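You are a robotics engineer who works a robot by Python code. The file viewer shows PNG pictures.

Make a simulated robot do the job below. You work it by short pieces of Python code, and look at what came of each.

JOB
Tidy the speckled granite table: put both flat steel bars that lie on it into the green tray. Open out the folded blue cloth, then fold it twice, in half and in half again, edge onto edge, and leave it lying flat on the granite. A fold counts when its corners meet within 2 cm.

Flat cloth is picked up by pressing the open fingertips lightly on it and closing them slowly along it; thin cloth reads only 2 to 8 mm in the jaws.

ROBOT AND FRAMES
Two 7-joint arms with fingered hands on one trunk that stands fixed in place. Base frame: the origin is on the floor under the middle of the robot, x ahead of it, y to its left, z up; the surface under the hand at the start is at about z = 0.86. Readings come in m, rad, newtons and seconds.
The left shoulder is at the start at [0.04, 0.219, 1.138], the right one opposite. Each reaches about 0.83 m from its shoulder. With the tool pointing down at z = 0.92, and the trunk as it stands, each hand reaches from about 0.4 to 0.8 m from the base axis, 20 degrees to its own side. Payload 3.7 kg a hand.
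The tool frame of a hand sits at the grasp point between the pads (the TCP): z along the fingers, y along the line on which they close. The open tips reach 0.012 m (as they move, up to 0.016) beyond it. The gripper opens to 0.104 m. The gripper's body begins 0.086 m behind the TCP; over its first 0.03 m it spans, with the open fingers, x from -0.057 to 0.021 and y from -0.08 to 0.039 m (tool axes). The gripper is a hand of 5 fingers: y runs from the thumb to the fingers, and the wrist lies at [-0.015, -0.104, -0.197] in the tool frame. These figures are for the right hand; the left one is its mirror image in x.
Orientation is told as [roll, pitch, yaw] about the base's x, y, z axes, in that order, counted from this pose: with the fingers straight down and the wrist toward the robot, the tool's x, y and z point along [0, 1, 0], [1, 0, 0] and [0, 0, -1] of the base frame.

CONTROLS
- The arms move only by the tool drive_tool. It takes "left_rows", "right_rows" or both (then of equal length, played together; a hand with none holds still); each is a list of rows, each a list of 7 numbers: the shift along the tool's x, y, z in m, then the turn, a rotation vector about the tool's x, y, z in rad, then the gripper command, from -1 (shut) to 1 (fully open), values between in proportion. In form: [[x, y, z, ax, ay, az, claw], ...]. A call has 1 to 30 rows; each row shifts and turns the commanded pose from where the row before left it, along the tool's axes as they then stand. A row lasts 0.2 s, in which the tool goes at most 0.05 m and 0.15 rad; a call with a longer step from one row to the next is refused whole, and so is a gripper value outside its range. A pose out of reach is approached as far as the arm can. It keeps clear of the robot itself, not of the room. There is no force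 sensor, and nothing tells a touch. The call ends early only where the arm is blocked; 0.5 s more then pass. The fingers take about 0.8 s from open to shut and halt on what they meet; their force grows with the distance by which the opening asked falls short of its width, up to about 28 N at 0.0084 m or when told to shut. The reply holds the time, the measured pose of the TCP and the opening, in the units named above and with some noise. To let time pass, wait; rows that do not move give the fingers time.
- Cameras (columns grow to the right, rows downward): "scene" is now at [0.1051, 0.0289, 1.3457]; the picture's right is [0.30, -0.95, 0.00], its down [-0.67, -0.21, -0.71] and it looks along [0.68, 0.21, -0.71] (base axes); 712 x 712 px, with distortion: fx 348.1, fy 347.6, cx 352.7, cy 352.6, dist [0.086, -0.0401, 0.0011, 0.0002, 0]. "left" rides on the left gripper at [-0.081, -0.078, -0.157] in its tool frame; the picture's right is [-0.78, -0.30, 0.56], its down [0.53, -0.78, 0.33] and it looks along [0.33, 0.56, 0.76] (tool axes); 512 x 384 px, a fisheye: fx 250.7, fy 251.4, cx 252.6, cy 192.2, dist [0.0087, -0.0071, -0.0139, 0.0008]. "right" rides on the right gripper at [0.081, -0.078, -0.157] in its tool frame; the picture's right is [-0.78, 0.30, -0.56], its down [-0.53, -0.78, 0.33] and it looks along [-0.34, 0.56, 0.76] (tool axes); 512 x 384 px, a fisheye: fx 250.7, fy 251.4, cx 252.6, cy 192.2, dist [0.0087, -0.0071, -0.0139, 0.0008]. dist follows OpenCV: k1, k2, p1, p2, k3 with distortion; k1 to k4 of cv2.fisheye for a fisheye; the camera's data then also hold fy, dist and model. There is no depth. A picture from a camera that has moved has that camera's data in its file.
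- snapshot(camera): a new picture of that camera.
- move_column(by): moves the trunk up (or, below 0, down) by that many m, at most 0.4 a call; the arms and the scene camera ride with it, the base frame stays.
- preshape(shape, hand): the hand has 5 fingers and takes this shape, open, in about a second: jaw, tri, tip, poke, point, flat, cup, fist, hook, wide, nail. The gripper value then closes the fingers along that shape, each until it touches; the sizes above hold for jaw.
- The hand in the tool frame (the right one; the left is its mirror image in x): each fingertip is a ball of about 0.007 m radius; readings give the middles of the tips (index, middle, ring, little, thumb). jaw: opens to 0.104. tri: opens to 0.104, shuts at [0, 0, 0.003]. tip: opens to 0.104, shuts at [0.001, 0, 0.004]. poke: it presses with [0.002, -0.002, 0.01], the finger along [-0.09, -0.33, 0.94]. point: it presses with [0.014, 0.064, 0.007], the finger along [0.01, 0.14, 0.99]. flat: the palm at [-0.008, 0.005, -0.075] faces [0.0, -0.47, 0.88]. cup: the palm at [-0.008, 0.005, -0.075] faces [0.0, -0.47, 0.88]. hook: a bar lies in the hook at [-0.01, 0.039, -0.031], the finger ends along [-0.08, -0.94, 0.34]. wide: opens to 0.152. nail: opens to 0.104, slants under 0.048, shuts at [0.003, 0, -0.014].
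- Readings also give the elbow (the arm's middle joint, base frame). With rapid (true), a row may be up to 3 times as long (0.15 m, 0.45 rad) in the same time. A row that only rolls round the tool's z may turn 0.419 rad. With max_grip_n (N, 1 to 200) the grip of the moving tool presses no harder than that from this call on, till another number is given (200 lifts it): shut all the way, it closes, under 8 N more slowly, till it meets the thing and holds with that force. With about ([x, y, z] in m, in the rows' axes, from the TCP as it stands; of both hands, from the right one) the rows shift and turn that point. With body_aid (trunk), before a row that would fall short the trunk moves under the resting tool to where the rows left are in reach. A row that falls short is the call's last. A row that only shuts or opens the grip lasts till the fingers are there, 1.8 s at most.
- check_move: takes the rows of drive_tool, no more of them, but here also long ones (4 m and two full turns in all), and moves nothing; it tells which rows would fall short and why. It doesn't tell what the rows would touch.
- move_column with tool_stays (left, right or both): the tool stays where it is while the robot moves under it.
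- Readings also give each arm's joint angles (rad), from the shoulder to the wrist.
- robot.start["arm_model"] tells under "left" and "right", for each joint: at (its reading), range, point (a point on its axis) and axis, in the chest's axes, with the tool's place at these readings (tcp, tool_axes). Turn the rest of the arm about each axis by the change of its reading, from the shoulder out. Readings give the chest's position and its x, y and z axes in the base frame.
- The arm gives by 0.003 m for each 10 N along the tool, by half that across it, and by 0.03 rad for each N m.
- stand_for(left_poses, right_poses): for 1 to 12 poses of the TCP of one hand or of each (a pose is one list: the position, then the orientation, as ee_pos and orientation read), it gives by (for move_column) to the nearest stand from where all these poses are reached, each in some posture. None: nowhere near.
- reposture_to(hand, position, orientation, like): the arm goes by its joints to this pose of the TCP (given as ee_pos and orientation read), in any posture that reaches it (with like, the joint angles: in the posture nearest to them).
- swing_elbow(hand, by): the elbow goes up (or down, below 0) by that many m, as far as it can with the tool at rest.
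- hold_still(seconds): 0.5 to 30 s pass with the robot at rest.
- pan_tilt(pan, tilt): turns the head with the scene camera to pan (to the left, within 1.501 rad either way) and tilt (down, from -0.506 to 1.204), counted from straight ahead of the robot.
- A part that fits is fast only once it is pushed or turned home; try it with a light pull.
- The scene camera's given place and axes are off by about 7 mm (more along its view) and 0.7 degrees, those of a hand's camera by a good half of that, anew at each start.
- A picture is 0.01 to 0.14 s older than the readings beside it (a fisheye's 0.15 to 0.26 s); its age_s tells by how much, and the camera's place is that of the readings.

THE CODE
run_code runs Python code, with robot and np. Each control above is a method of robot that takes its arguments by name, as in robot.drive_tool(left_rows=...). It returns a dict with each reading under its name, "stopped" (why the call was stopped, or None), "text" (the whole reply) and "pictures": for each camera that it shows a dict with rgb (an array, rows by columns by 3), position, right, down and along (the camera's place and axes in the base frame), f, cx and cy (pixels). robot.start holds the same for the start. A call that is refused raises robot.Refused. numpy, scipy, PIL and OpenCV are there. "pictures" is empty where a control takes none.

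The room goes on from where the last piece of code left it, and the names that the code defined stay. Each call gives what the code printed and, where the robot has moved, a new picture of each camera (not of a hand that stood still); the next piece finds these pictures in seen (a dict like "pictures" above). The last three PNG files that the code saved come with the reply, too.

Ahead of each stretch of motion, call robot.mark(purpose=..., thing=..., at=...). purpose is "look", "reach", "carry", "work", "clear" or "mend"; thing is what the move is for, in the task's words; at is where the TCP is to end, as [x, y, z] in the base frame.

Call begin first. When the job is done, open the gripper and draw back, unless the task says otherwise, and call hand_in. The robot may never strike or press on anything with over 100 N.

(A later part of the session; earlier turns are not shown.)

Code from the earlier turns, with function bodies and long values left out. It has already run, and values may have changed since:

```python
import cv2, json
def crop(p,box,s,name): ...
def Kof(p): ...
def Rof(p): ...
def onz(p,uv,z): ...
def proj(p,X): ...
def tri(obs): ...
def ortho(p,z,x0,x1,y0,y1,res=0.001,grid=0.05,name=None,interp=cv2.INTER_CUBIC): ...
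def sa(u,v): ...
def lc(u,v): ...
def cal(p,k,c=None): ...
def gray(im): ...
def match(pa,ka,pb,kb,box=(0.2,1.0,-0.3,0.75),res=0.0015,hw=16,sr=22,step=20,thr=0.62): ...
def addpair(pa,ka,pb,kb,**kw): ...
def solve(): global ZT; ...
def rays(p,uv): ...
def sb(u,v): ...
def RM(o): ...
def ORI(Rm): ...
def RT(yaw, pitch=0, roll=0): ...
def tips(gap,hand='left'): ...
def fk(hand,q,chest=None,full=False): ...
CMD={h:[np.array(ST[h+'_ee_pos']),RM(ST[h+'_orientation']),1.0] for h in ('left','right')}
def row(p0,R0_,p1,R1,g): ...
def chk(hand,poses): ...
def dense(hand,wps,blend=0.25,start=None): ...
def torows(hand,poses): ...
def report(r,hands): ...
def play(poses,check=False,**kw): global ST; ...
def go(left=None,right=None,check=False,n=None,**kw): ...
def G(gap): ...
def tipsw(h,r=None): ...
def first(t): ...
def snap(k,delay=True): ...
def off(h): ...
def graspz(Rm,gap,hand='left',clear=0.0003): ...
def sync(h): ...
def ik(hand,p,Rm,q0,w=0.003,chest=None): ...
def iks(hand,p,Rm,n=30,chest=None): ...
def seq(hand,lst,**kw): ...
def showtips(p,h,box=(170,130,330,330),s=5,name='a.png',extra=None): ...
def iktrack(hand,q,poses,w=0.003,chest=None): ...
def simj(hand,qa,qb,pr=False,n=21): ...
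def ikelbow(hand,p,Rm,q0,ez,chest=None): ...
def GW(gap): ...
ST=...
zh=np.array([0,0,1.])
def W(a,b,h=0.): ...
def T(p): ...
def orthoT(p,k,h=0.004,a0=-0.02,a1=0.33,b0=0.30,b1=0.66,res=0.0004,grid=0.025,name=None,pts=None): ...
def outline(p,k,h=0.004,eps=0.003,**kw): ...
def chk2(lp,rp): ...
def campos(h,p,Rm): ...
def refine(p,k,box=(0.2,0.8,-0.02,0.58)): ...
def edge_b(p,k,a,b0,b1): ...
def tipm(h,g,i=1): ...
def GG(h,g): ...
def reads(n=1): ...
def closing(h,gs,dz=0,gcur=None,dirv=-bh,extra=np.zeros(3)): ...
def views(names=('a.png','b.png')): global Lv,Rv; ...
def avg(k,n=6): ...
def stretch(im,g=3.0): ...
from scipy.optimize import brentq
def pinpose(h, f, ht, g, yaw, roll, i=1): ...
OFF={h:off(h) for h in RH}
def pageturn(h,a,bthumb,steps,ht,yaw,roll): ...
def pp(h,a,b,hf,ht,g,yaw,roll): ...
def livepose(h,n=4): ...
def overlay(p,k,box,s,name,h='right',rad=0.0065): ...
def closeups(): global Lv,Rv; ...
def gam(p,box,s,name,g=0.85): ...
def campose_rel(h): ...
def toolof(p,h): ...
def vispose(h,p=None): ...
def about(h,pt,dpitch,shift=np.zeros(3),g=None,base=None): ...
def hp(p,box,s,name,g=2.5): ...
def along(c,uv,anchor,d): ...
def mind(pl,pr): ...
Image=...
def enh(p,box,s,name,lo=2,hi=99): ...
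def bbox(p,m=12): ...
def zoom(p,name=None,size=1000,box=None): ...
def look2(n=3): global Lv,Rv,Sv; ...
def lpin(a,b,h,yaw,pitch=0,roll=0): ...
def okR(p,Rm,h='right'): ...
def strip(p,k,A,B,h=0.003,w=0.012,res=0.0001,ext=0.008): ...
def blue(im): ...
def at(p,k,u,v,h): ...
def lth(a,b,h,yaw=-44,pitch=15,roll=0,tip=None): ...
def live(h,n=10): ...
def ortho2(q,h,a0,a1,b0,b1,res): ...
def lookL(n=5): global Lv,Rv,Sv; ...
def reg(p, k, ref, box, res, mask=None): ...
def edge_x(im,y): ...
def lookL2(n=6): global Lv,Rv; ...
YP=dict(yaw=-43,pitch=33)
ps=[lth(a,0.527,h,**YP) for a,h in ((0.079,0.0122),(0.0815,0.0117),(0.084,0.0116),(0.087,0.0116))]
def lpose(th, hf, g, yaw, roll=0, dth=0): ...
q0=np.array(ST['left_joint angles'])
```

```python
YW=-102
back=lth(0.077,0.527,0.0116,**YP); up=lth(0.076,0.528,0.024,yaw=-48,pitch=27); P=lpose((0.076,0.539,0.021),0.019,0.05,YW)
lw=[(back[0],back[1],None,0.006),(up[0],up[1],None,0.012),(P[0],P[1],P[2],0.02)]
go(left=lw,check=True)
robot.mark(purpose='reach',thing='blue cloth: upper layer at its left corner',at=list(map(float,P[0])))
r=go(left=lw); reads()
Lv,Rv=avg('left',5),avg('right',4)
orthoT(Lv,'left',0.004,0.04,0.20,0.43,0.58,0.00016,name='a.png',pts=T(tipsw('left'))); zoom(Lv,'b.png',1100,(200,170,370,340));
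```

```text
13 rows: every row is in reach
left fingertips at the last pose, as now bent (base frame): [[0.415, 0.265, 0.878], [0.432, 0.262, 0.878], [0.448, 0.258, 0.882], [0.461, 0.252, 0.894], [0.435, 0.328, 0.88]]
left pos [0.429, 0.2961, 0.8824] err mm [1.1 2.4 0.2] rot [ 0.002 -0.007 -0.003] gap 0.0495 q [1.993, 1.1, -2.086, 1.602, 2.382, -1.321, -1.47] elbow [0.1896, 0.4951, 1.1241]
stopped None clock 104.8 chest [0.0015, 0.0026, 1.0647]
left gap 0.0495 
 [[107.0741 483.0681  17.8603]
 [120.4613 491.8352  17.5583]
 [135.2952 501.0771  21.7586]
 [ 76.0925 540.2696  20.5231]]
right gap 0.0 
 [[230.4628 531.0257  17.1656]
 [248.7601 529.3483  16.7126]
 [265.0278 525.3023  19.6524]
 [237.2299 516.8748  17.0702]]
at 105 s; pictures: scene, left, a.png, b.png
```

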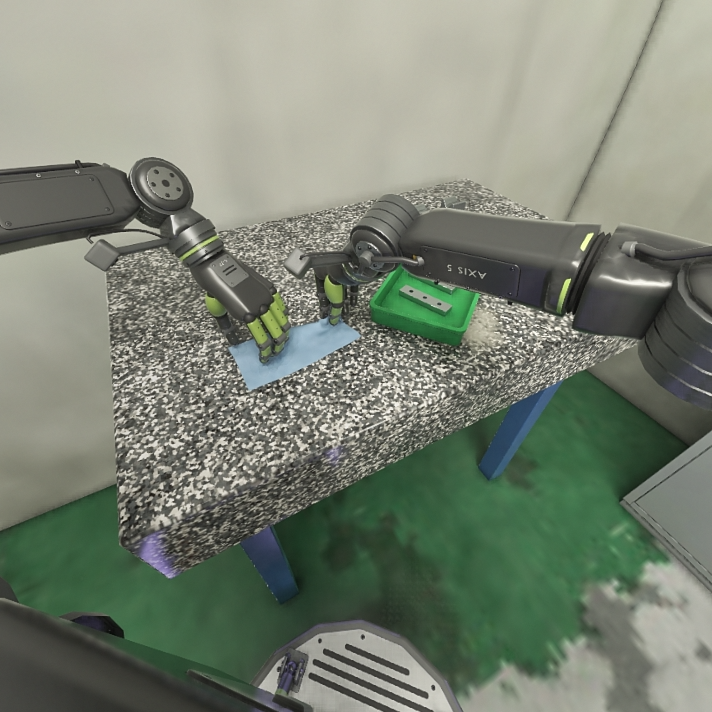

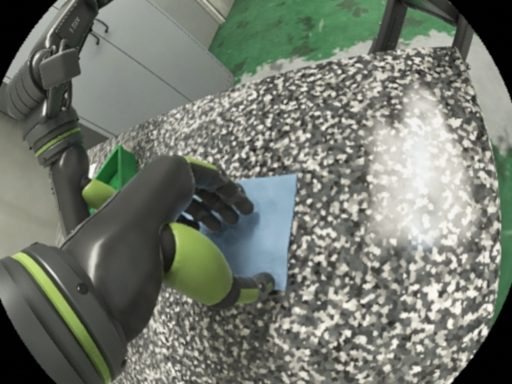

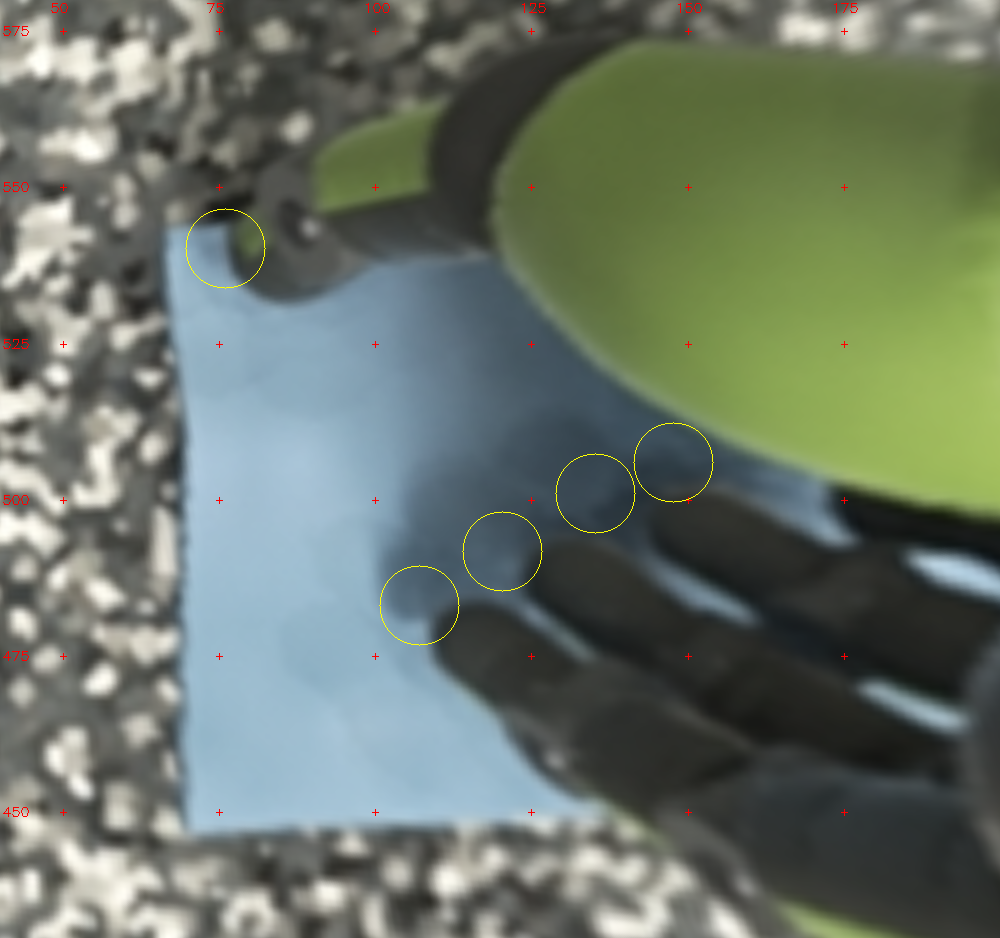

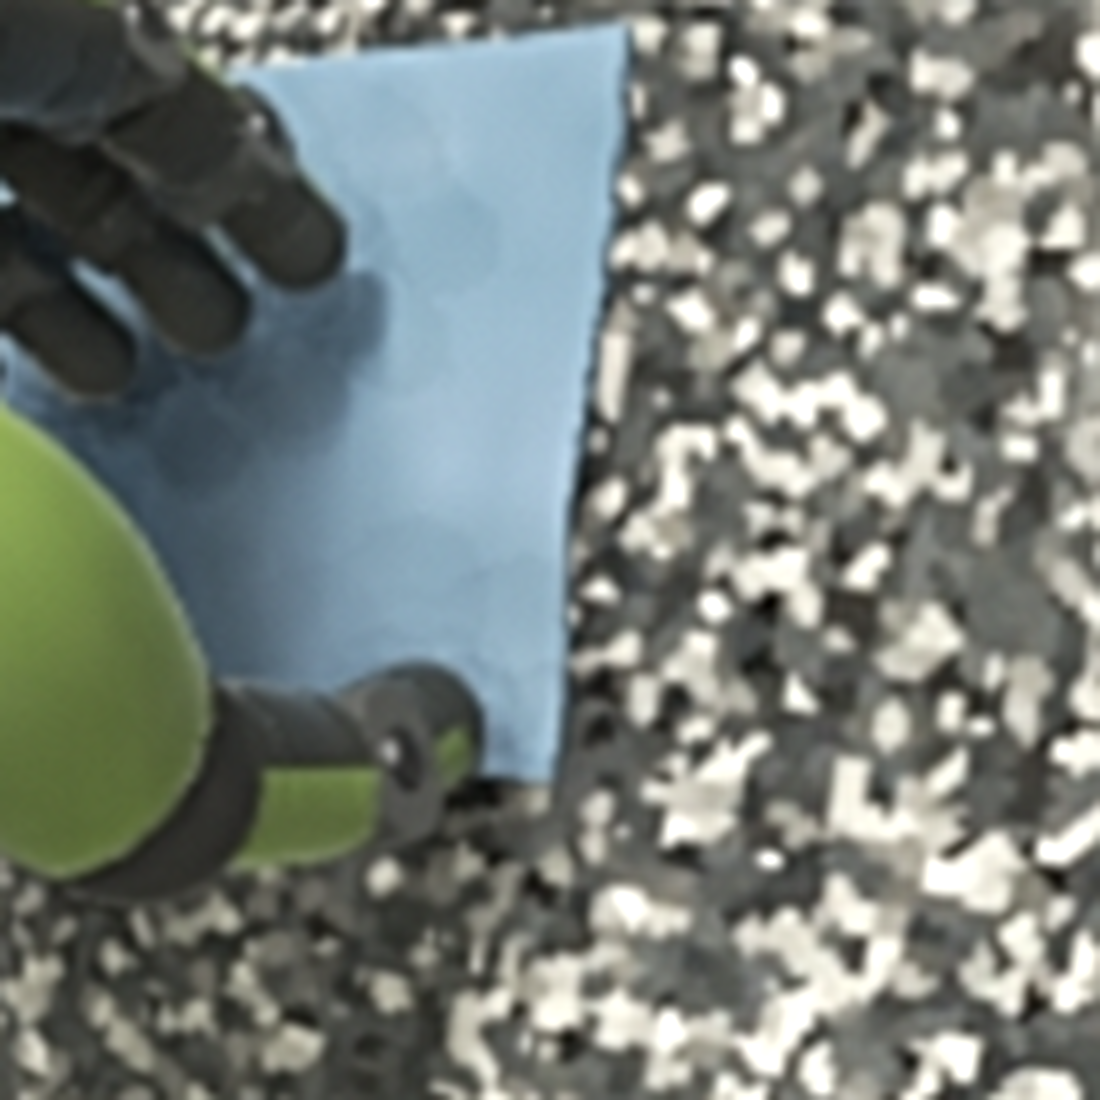

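```python
OFF['left']=np.array([0.0008,0.0018,0.0003])
ps=[lpose((0.074,0.539,hf+0.0015),hf,0.0495,YW) for hf in (0.014,0.0105,0.0085)]
robot.mark(purpose='work',thing='blue cloth: pinch the upper layer',at=list(map(float,ps[-1][0])))
r=play({'left':ps})
def lookL3(n=5):
    global Lv,Rv
    m,s,Lv=live('left',n); t=T(tipsw('left'))*1000; print('live',np.round(m[[0,1,4]],1).tolist(),'\ncall',np.round(t[[0,1,4]],1).tolist(),'\nthumb above fingers',round(m[4,2]-m[:2,2].mean(),2),round(t[4,2]-t[:2,2].mean(),2),ST['left_fingertips'])
    im=zoom(Lv,None,1100,(205,185,335,325)); Image.fromarray(np.clip(255*(im/255.)**0.7,0,255).astype(np.uint8)).save('a.png')
    orthoT(Lv,'left',0.004,0.05,0.15,0.46,0.56,0.0001,name='b.png')
lookL3()
```

```text
left pos [0.4236, 0.2964, 0.8728] err mm [-1.4  1.6  0.3] rot [ 0.003 -0.003 -0.001] gap 0.0495 q [1.955, 1.112, -2.091, 1.606, 2.377, -1.293, -1.497] elbow [0.1905, 0.4952, 1.12]
stopped None clock 105.7 chest [0.0024, 0.0028, 1.0728]
live [[105.1, 481.5, 10.0], [118.5, 490.3, 9.6], [74.2, 538.8, 12.1]] 
call [[103.1, 479.4, 8.5], [116.5, 488.2, 8.2], [72.0, 536.6, 10.7]] 
thumb above fingers 2.31 2.31 [[-0.0051, 0.0321, 0.0039], [0.0109, 0.032, 0.0043], [0.0284, 0.0322, 0.0002], [0.0417, 0.0346, -0.0124], [-0.0001, -0.0328, 0.0025]]
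at 106 s; pictures: scene, left, a.png, b.png
```

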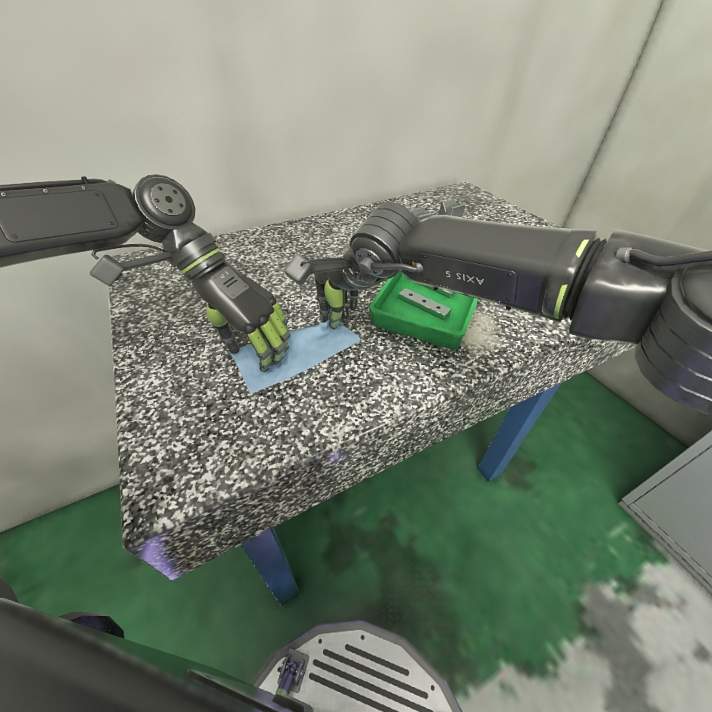

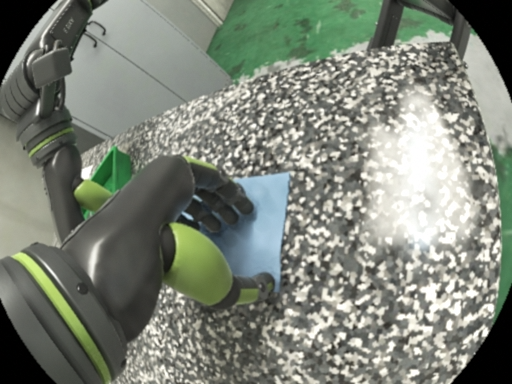

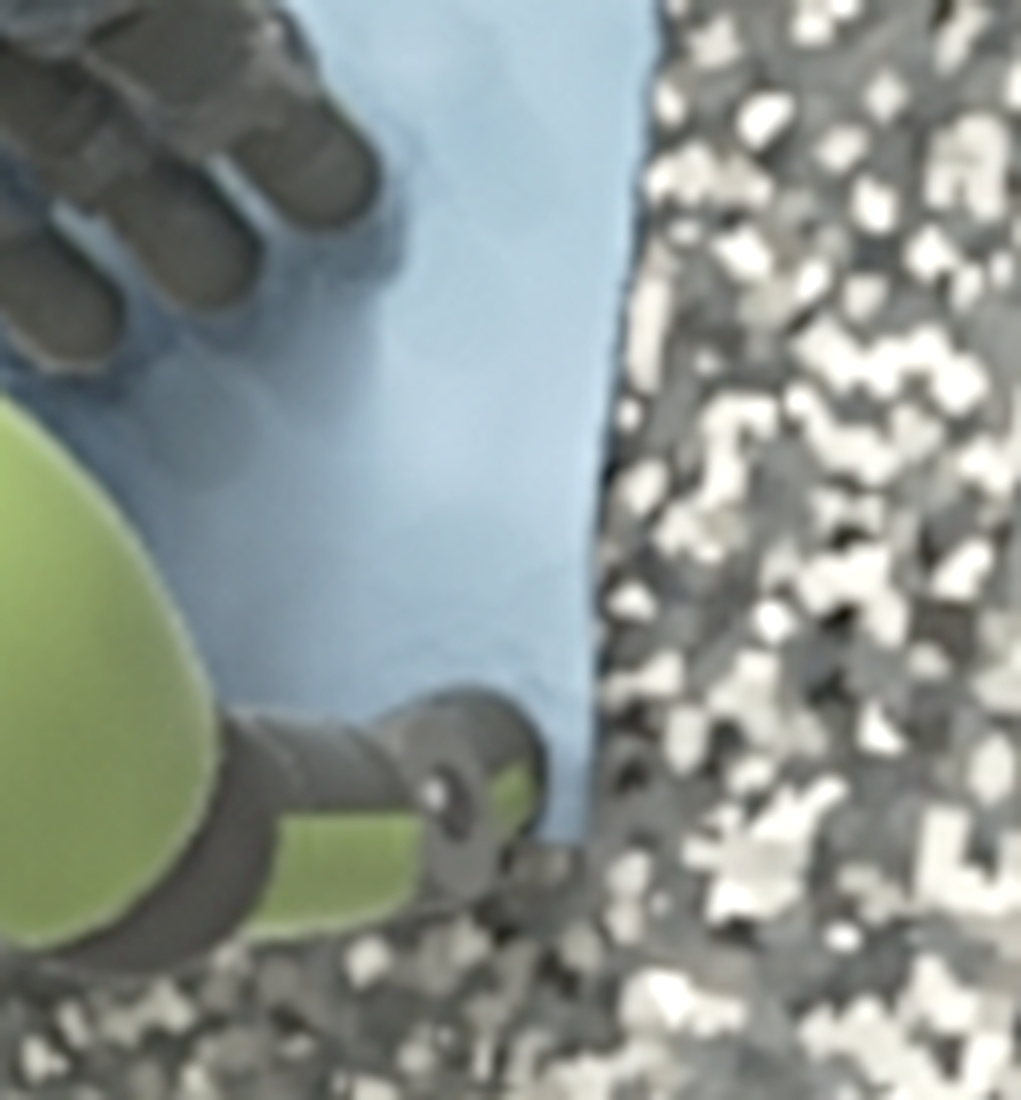

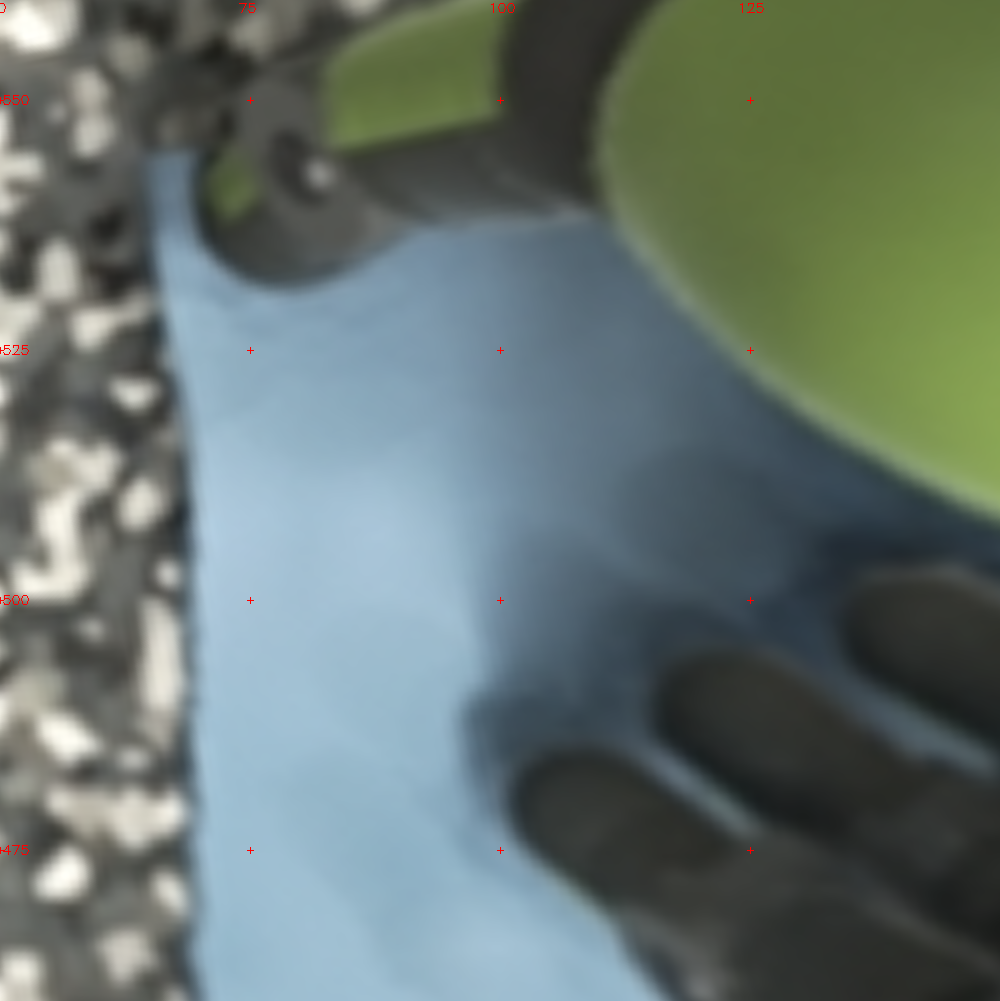

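```python
TF=lambda g:np.array([0.003,0.0072+g/2,0.0041])
F=T(CMD['left'][0]+OFF['left']+CMD['left'][1]@TF(0.0495)); print(F)
def fpose(hf,rel,g,yaw=YW,dF=(0,0)):
    tt=np.array([0.0008,-0.0083-g/2,0.0031]); tf=TF(g)
    pt=brentq(lambda p:(RT(yaw,p,0)@(tt-tf))[2]-rel,-60,60); Rm=RT(yaw,pt,0)
    return (W(F[0]+dF[0],F[1]+dF[1],hf)-Rm@tf-OFF['left'],Rm,GW(g))
r=play({'left':[fpose(0.008,0.0010,0.0495),fpose(0.008,0.0008,0.0455),fpose(0.008,0.0007,0.0415)]},max_grip_n=3); lookL3()
```

```text
[0.1112 0.4857 0.0085]
left pos [0.4238, 0.2931, 0.8722] err mm [-0.4  2.1  0.5] rot [ 0.003 -0.009 -0.002] gap 0.0435 q [1.948, 1.112, -2.086, 1.611, 2.382, -1.283, -1.499] elbow [0.1879, 0.4977, 1.1228]
stopped None clock 106.8 chest [0.0022, 0.0027, 1.0728]
live [[103.5, 481.3, 8.4], [117.9, 490.4, 9.2], [78.1, 531.9, 10.1]] 
call [[102.9, 480.4, 8.6], [117.4, 489.6, 9.4], [77.5, 531.0, 10.1]] 
thumb above fingers 1.23 1.13 [[-0.0056, 0.028, 0.0036], [0.0115, 0.0281, 0.0029], [0.0282, 0.0242, 0.001], [0.0418, 0.0277, -0.0121], [0.0005, -0.0283, 0.0021]]
at 107 s; pictures: scene, left, a.png, b.png
```

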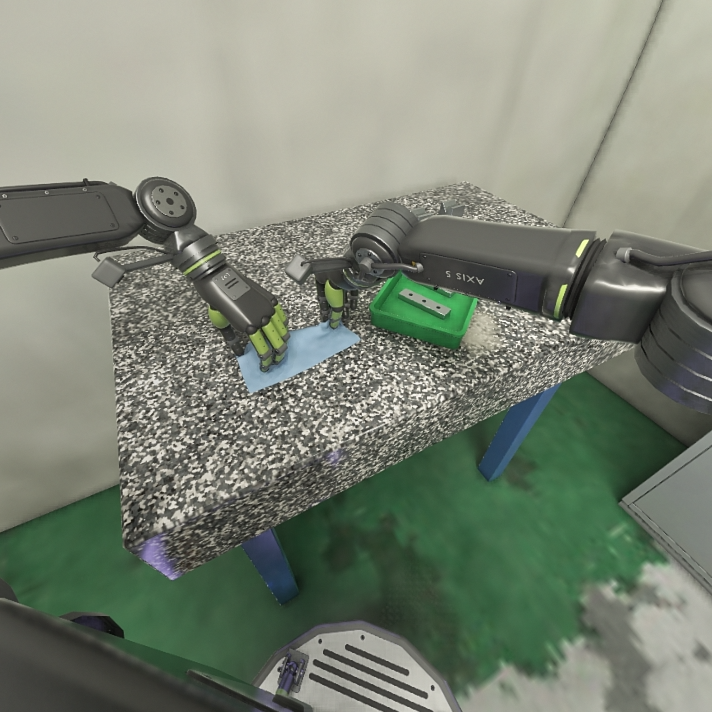

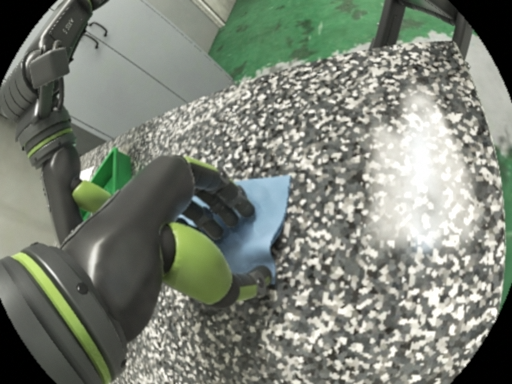

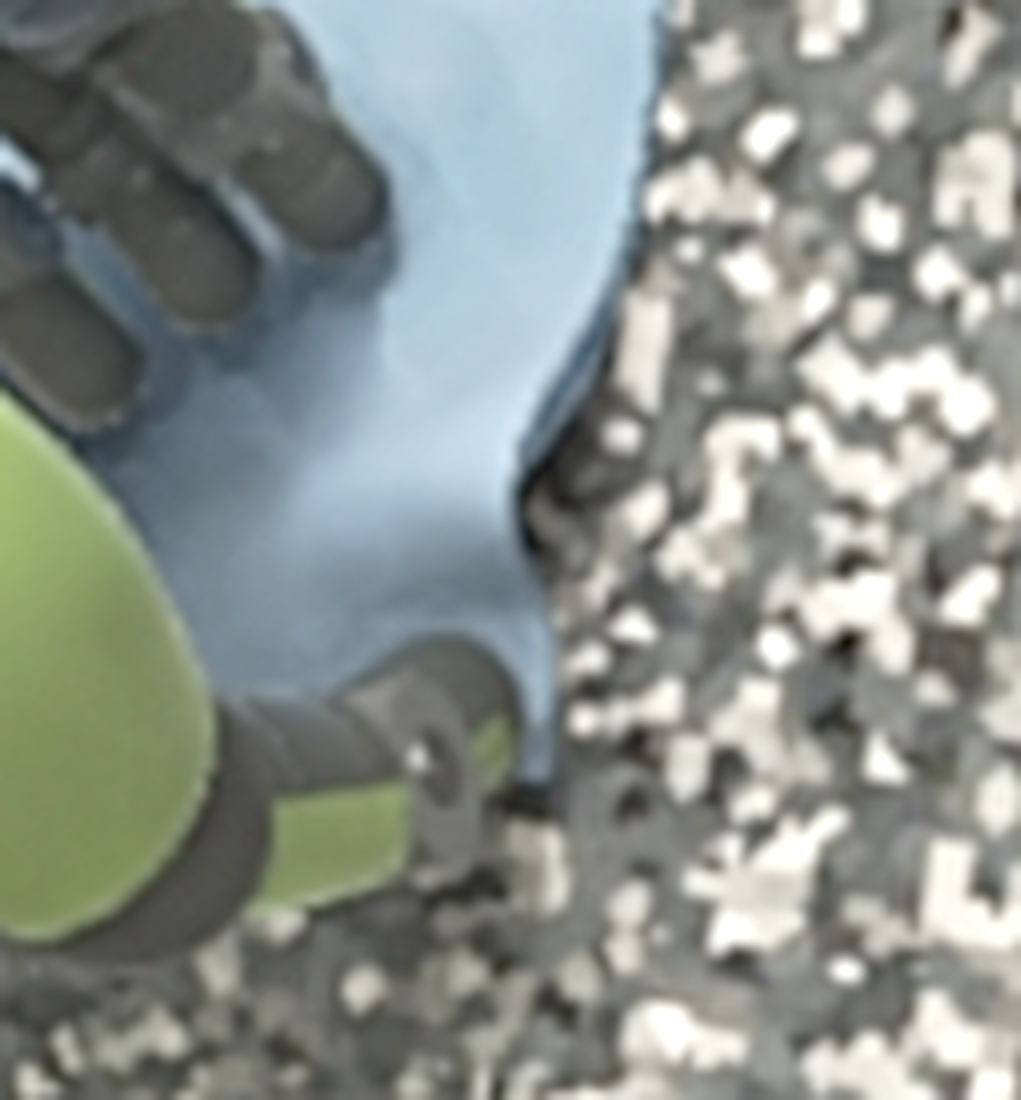

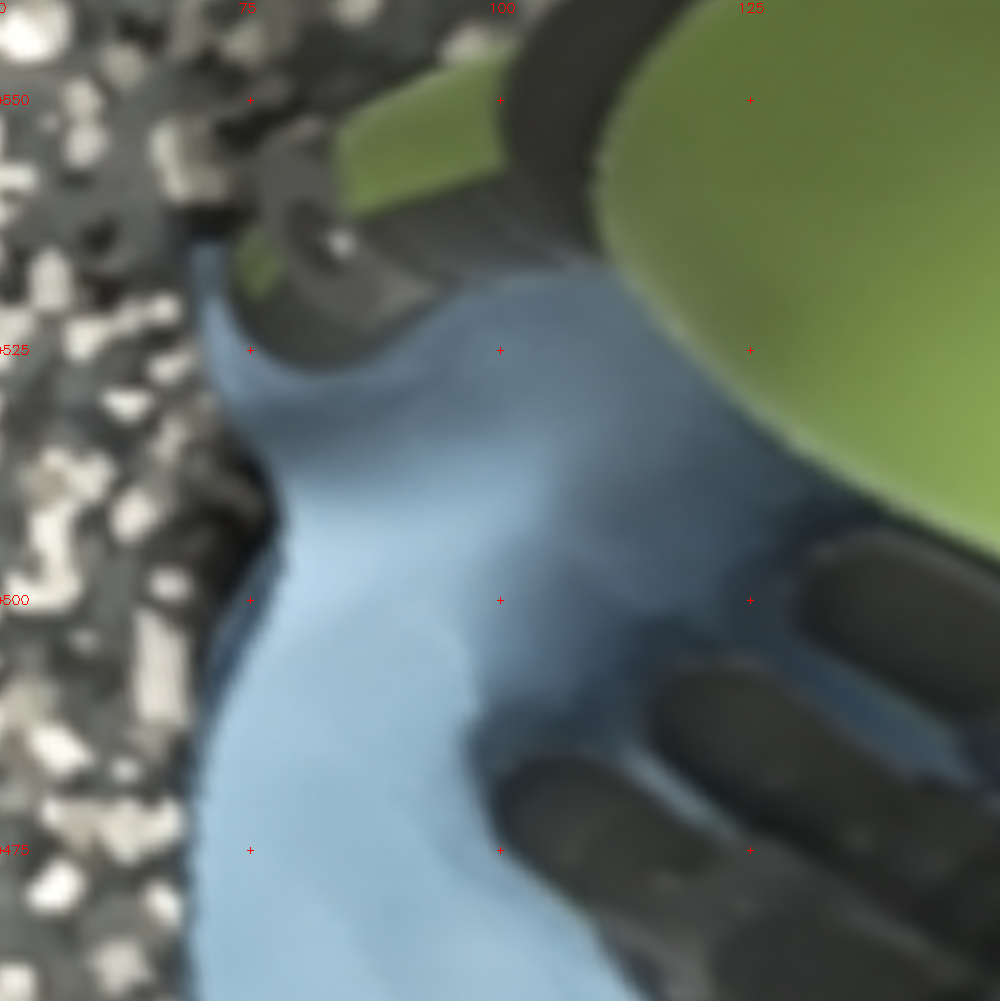

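```python
robot.mark(purpose='work',thing='blue cloth: pinch the upper layer',at=list(map(float,fpose(0.008,0.002,0.04)[0])))
r=play({'left':[fpose(0.008,0.0007,0.046),fpose(0.008,0.0007,0.051),fpose(0.008,0.0032,0.051),fpose(0.008,0.0032,0.0545)]})
def edgeprof(p):
    im=orthoT(p,'left',0.004,0.05,0.10,0.47,0.56,0.0002,0).astype(int)
    m=((im[...,2]-im[...,0]>16)&(im[...,2]>im[...,1])).astype(np.uint8); m=cv2.morphologyEx(m,cv2.MORPH_OPEN,np.ones((5,5)))
    ys,xs=np.nonzero(m); out=[]
    for b in (0.48,0.50,0.51,0.52,0.53):
        k=xs[np.abs(0.56-ys*0.0002-b)<0.001]; out.append(50+k.min()*0.2 if len(k) else np.nan)
    return np.round(out,1),round(560-ys[xs<130].min()*0.2,1)
lookL3(); print(edgeprof(Lv))
```

```text
left pos [0.4259, 0.2974, 0.8727] err mm [ 0.4  0.2 -0.2] rot [-0.    -0.004 -0.004] gap 0.0564 q [1.96, 1.11, -2.089, 1.614, 2.353, -1.292, -1.482] elbow [0.1898, 0.4954, 1.1222]
stopped None clock 108.1 chest [0.0023, 0.0029, 1.0728]
live [[104.8, 479.1, 9.0], [118.0, 490.3, 8.0], [70.0, 543.4, 12.3]] 
call [[106.4, 477.4, 7.8], [119.7, 488.6, 6.8], [71.7, 541.8, 11.0]] 
thumb above fingers 3.8 3.74 [[-0.0054, 0.0372, 0.0037], [0.0118, 0.035, 0.0048], [0.0277, 0.0348, 0.0], [0.043, 0.0369, -0.0137], [0.0003, -0.0358, 0.0028]]
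(array([69. , 68.6, 68.2, 65.8, 63.8]), np.float64(540.8))
at 108 s; pictures: scene, left, a.png, b.png
```

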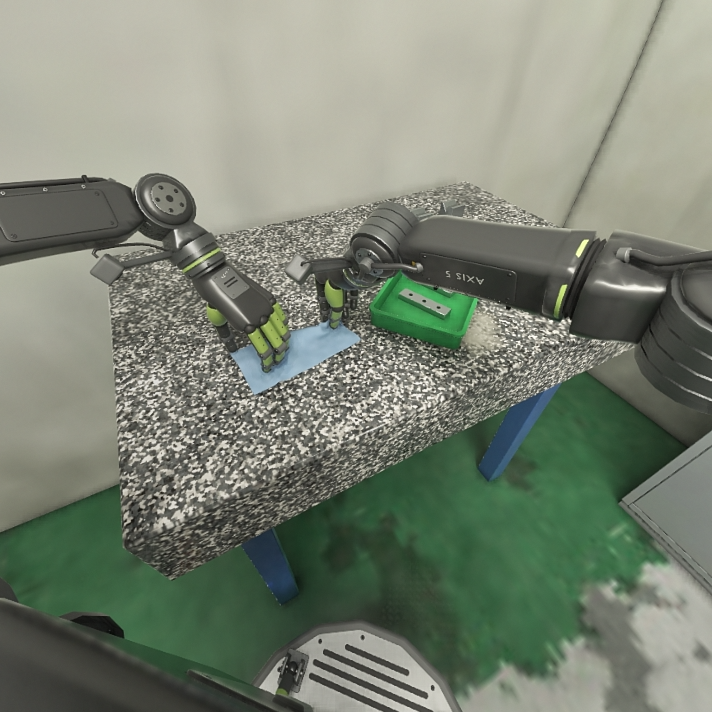

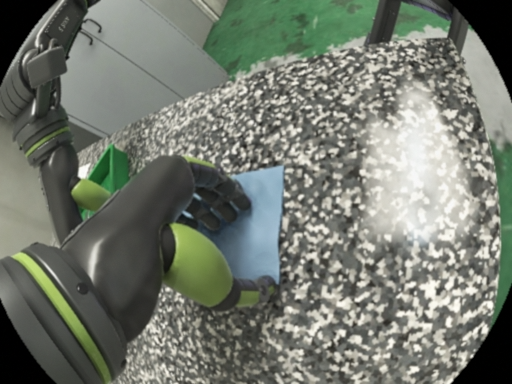

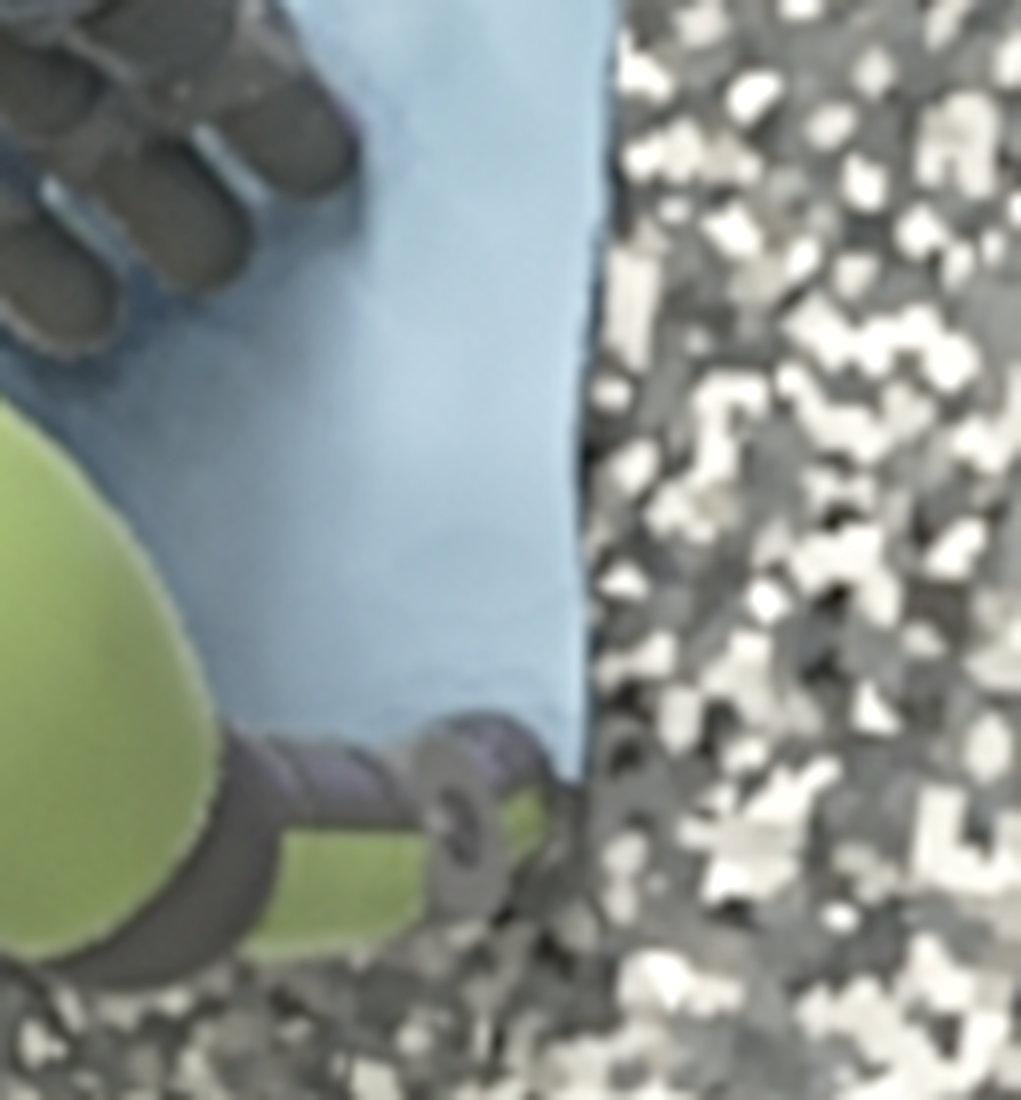

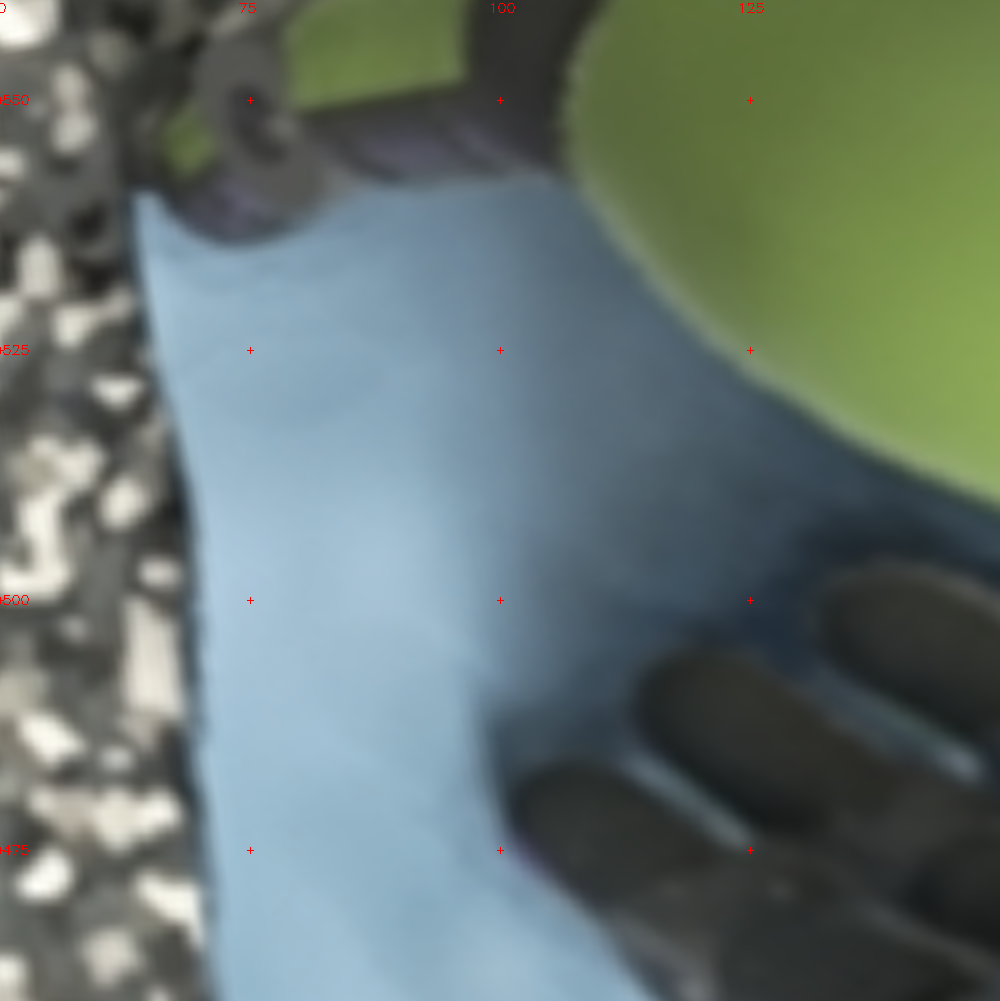

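```python
BOX=(0.035,0.10,0.47,0.565); RES=0.00015
REF,_=reg(Lv,'left',None,BOX,RES)
def reg2(p,k,ref,box,res,mask,m=0.005):
    q=cal(p,k); a0,a1,b0,b1=box; A=ortho2(q,0,a0-m,a1+m,b0-m,b1+m,res); g=lambda im:cv2.GaussianBlur(im.astype(np.float32).mean(2),(0,0),2)
    y0,y1,x0,x1=mask; k_=int(round(m/res)); c=cv2.matchTemplate(g(A)[y0:y1+2*k_,x0:x1+2*k_],g(ref)[y0:y1,x0:x1],cv2.TM_CCOEFF_NORMED); _,mx,_,loc=cv2.minMaxLoc(c)
    return cv2.warpAffine(A,np.float32([[1,0,-loc[0]],[0,1,-loc[1]]]),(ref.shape[1],ref.shape[0]))
def prof(im):
    im=im.astype(int); m=((im[...,2]-im[...,0]>18)&(im[...,2]>im[...,1])&(im[...,1]>im[...,0])).astype(np.uint8); m=cv2.morphologyEx(m,cv2.MORPH_OPEN,np.ones((5,5)))
    ys,xs=np.nonzero(m); out=[]
    for b in (0.49,0.50,0.51,0.52):
        k=xs[np.abs(BOX[3]-ys*RES-b)<0.001]; out.append(k.min()*RES*1000)
    return np.r_[out,ys.min()*RES*1000]
p0_=prof(REF); ims=[REF]; g=0.0545; rel=0.0032
for i in range(6):
    g-=0.0036; rel-=0.00045
    play({'left':[fpose(0.008,rel,g)]})
    m,s,Lv=live('left',3); im=reg2(Lv,'left',REF,BOX,RES,(100,550,10,160)); ims.append(im); d=prof(im)-p0_
    print('step',i,round(g,4),round(rel,4),np.round(m[[0,1,4],2],1),'moved',np.round(d,1))
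    if np.abs(d).max()>1.3: break
Image.fromarray(np.hstack([cv2.resize(x,None,fx=1.0,fy=1.0) for x in ims[-3:]])).save('c.png'); lookL3()
```

```text
left pos [0.4256, 0.2973, 0.8743] err mm [0.5 1.9 1.6] rot [ 0.003 -0.006 -0.002] gap 0.0496 q [1.958, 1.11, -2.087, 1.616, 2.354, -1.29, -1.48] elbow [0.1874, 0.4948, 1.1198]
stopped None clock 108.8 chest [0.0024, 0.0027, 1.0728]
step 0 0.0509 0.0028 [ 7.7  7.6 10.6] moved [-1.3 -0.5  2.7  1.7  0.8]
live [[103.5, 481.2, 7.7], [118.0, 490.7, 7.6], [74.0, 537.9, 10.6]] 
call [[103.6, 480.6, 9.5], [118.2, 490.1, 9.4], [74.0, 537.2, 12.2]] 
thumb above fingers 2.96 2.79 [[-0.0058, 0.0328, 0.0038], [0.0116, 0.0327, 0.004], [0.0282, 0.0298, 0.0], [0.0431, 0.031, -0.0131], [0.0001, -0.0309, 0.003]]
at 109 s; pictures: scene, left, c.png, a.png, b.png
```

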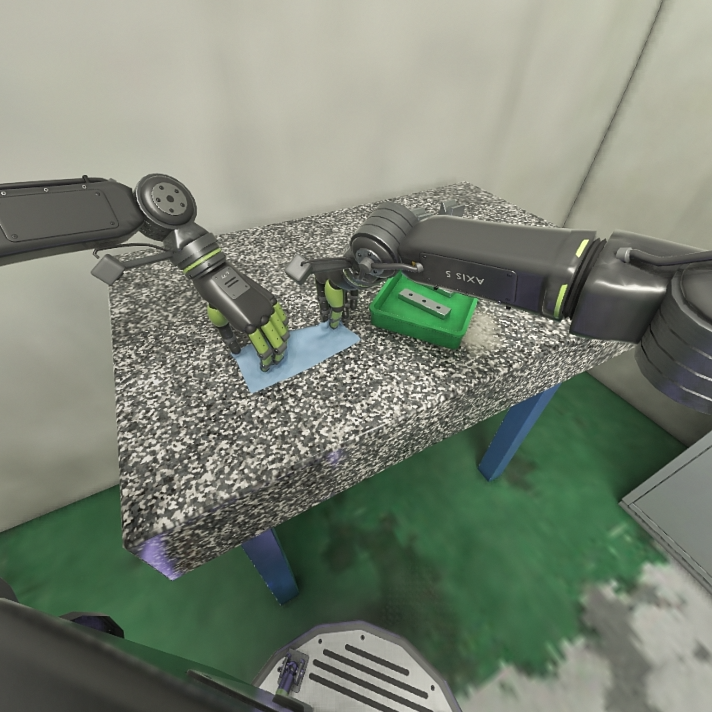

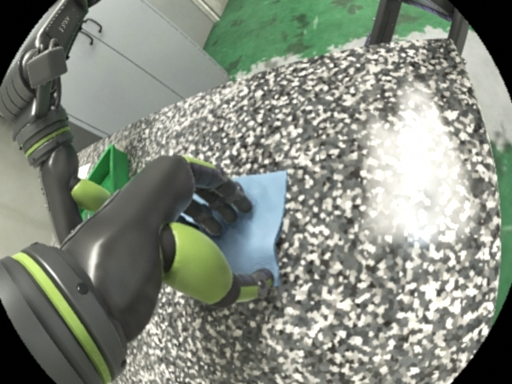

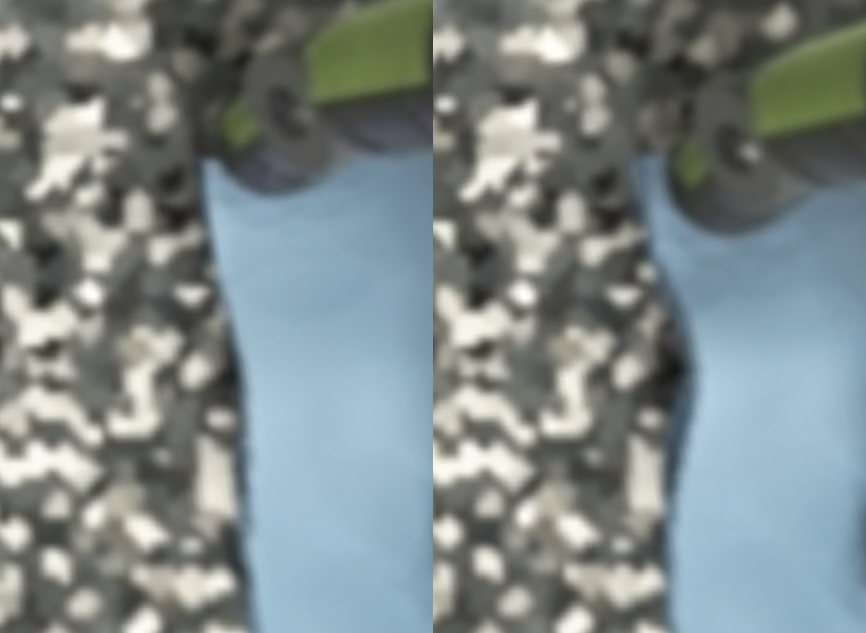

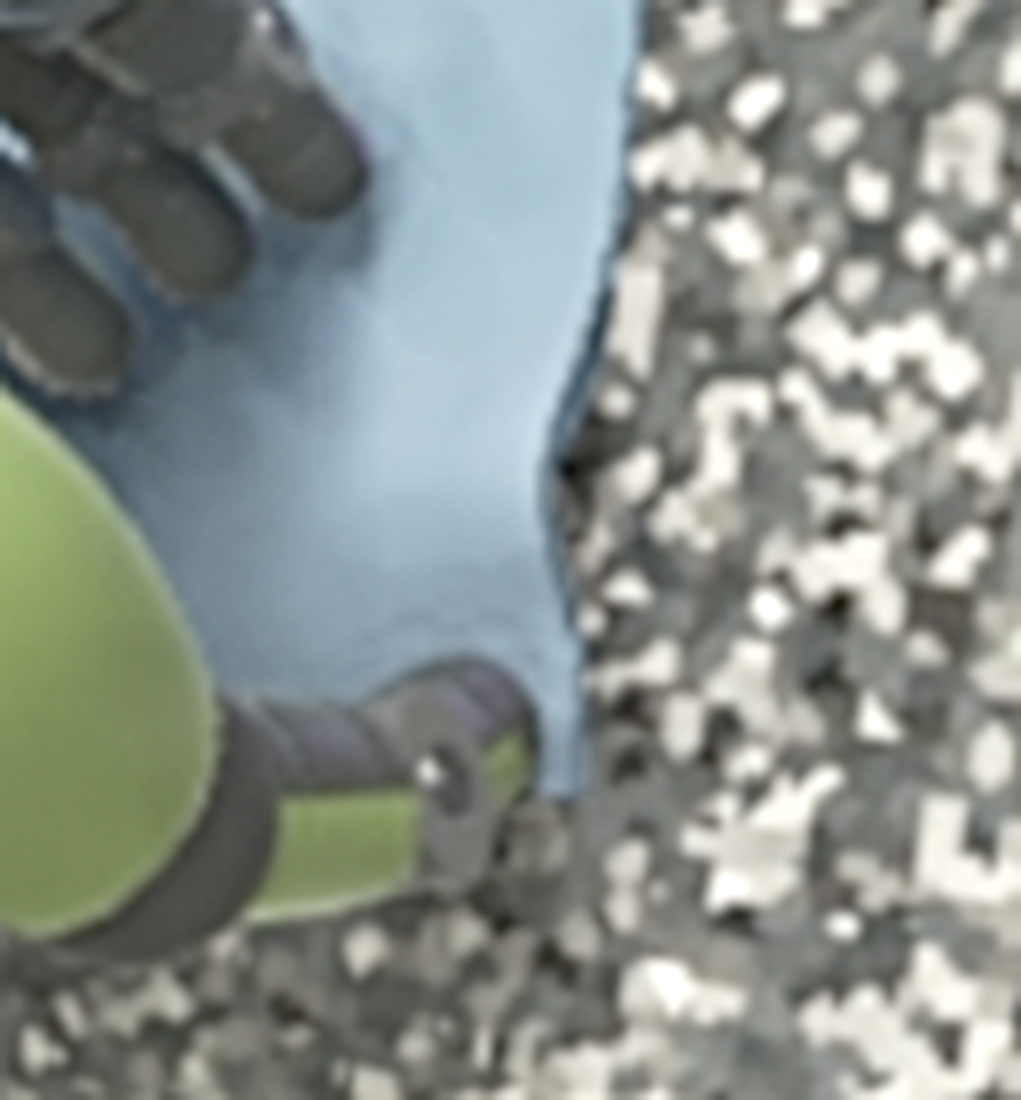

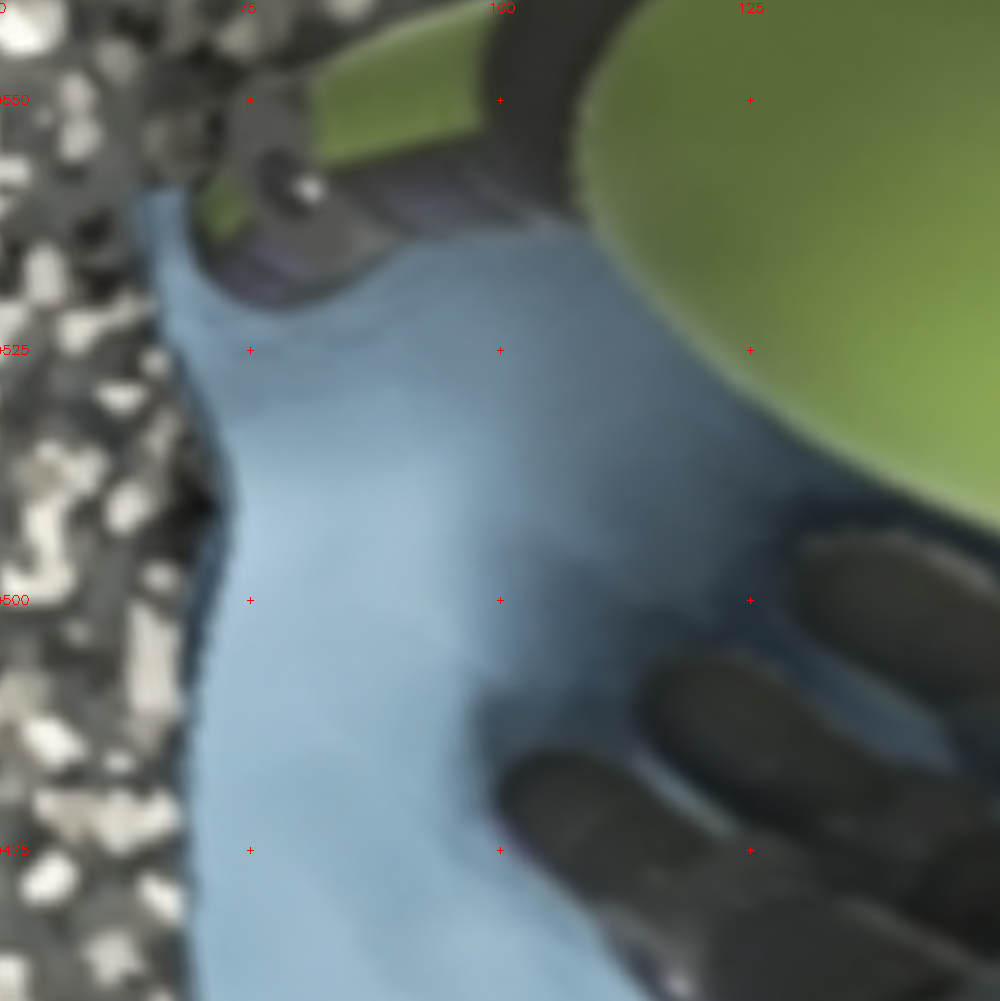

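```python
g-=0.0038
play({'left':[fpose(0.008,rel,g)]})
lookL3(6); im=reg2(Lv,'left',REF,BOX,RES,(100,550,10,160)); ims.append(im); print(np.round(prof(im)-p0_,1))
Image.fromarray(np.clip(255*(np.hstack(ims[-3:])/255.)**0.75,0,255).astype(np.uint8)).save('b.png')
```

```text
left pos [0.4255, 0.2944, 0.8738] err mm [0.8 0.8 1.1] rot [ 0.001 -0.005 -0.002] gap 0.0469 q [1.957, 1.108, -2.086, 1.621, 2.354, -1.285, -1.473] elbow [0.1874, 0.4948, 1.1198]
stopped None clock 109.8 chest [0.0024, 0.0028, 1.0728]
live [[103.3, 481.2, 8.4], [117.3, 491.4, 8.6], [75.2, 535.6, 10.6]] 
call [[103.8, 480.5, 9.5], [117.8, 490.7, 9.7], [75.6, 534.9, 11.6]] 
thumb above fingers 2.08 2.05 [[-0.0062, 0.0301, 0.0034], [0.0111, 0.0292, 0.0033], [0.0275, 0.03, -0.0005], [0.0434, 0.0325, -0.0114], [-0.0003, -0.0309, 0.0031]]
[-0.9  0.   3.3  2.4  0.3]
at 110 s; pictures: scene, a.png, b.png
```

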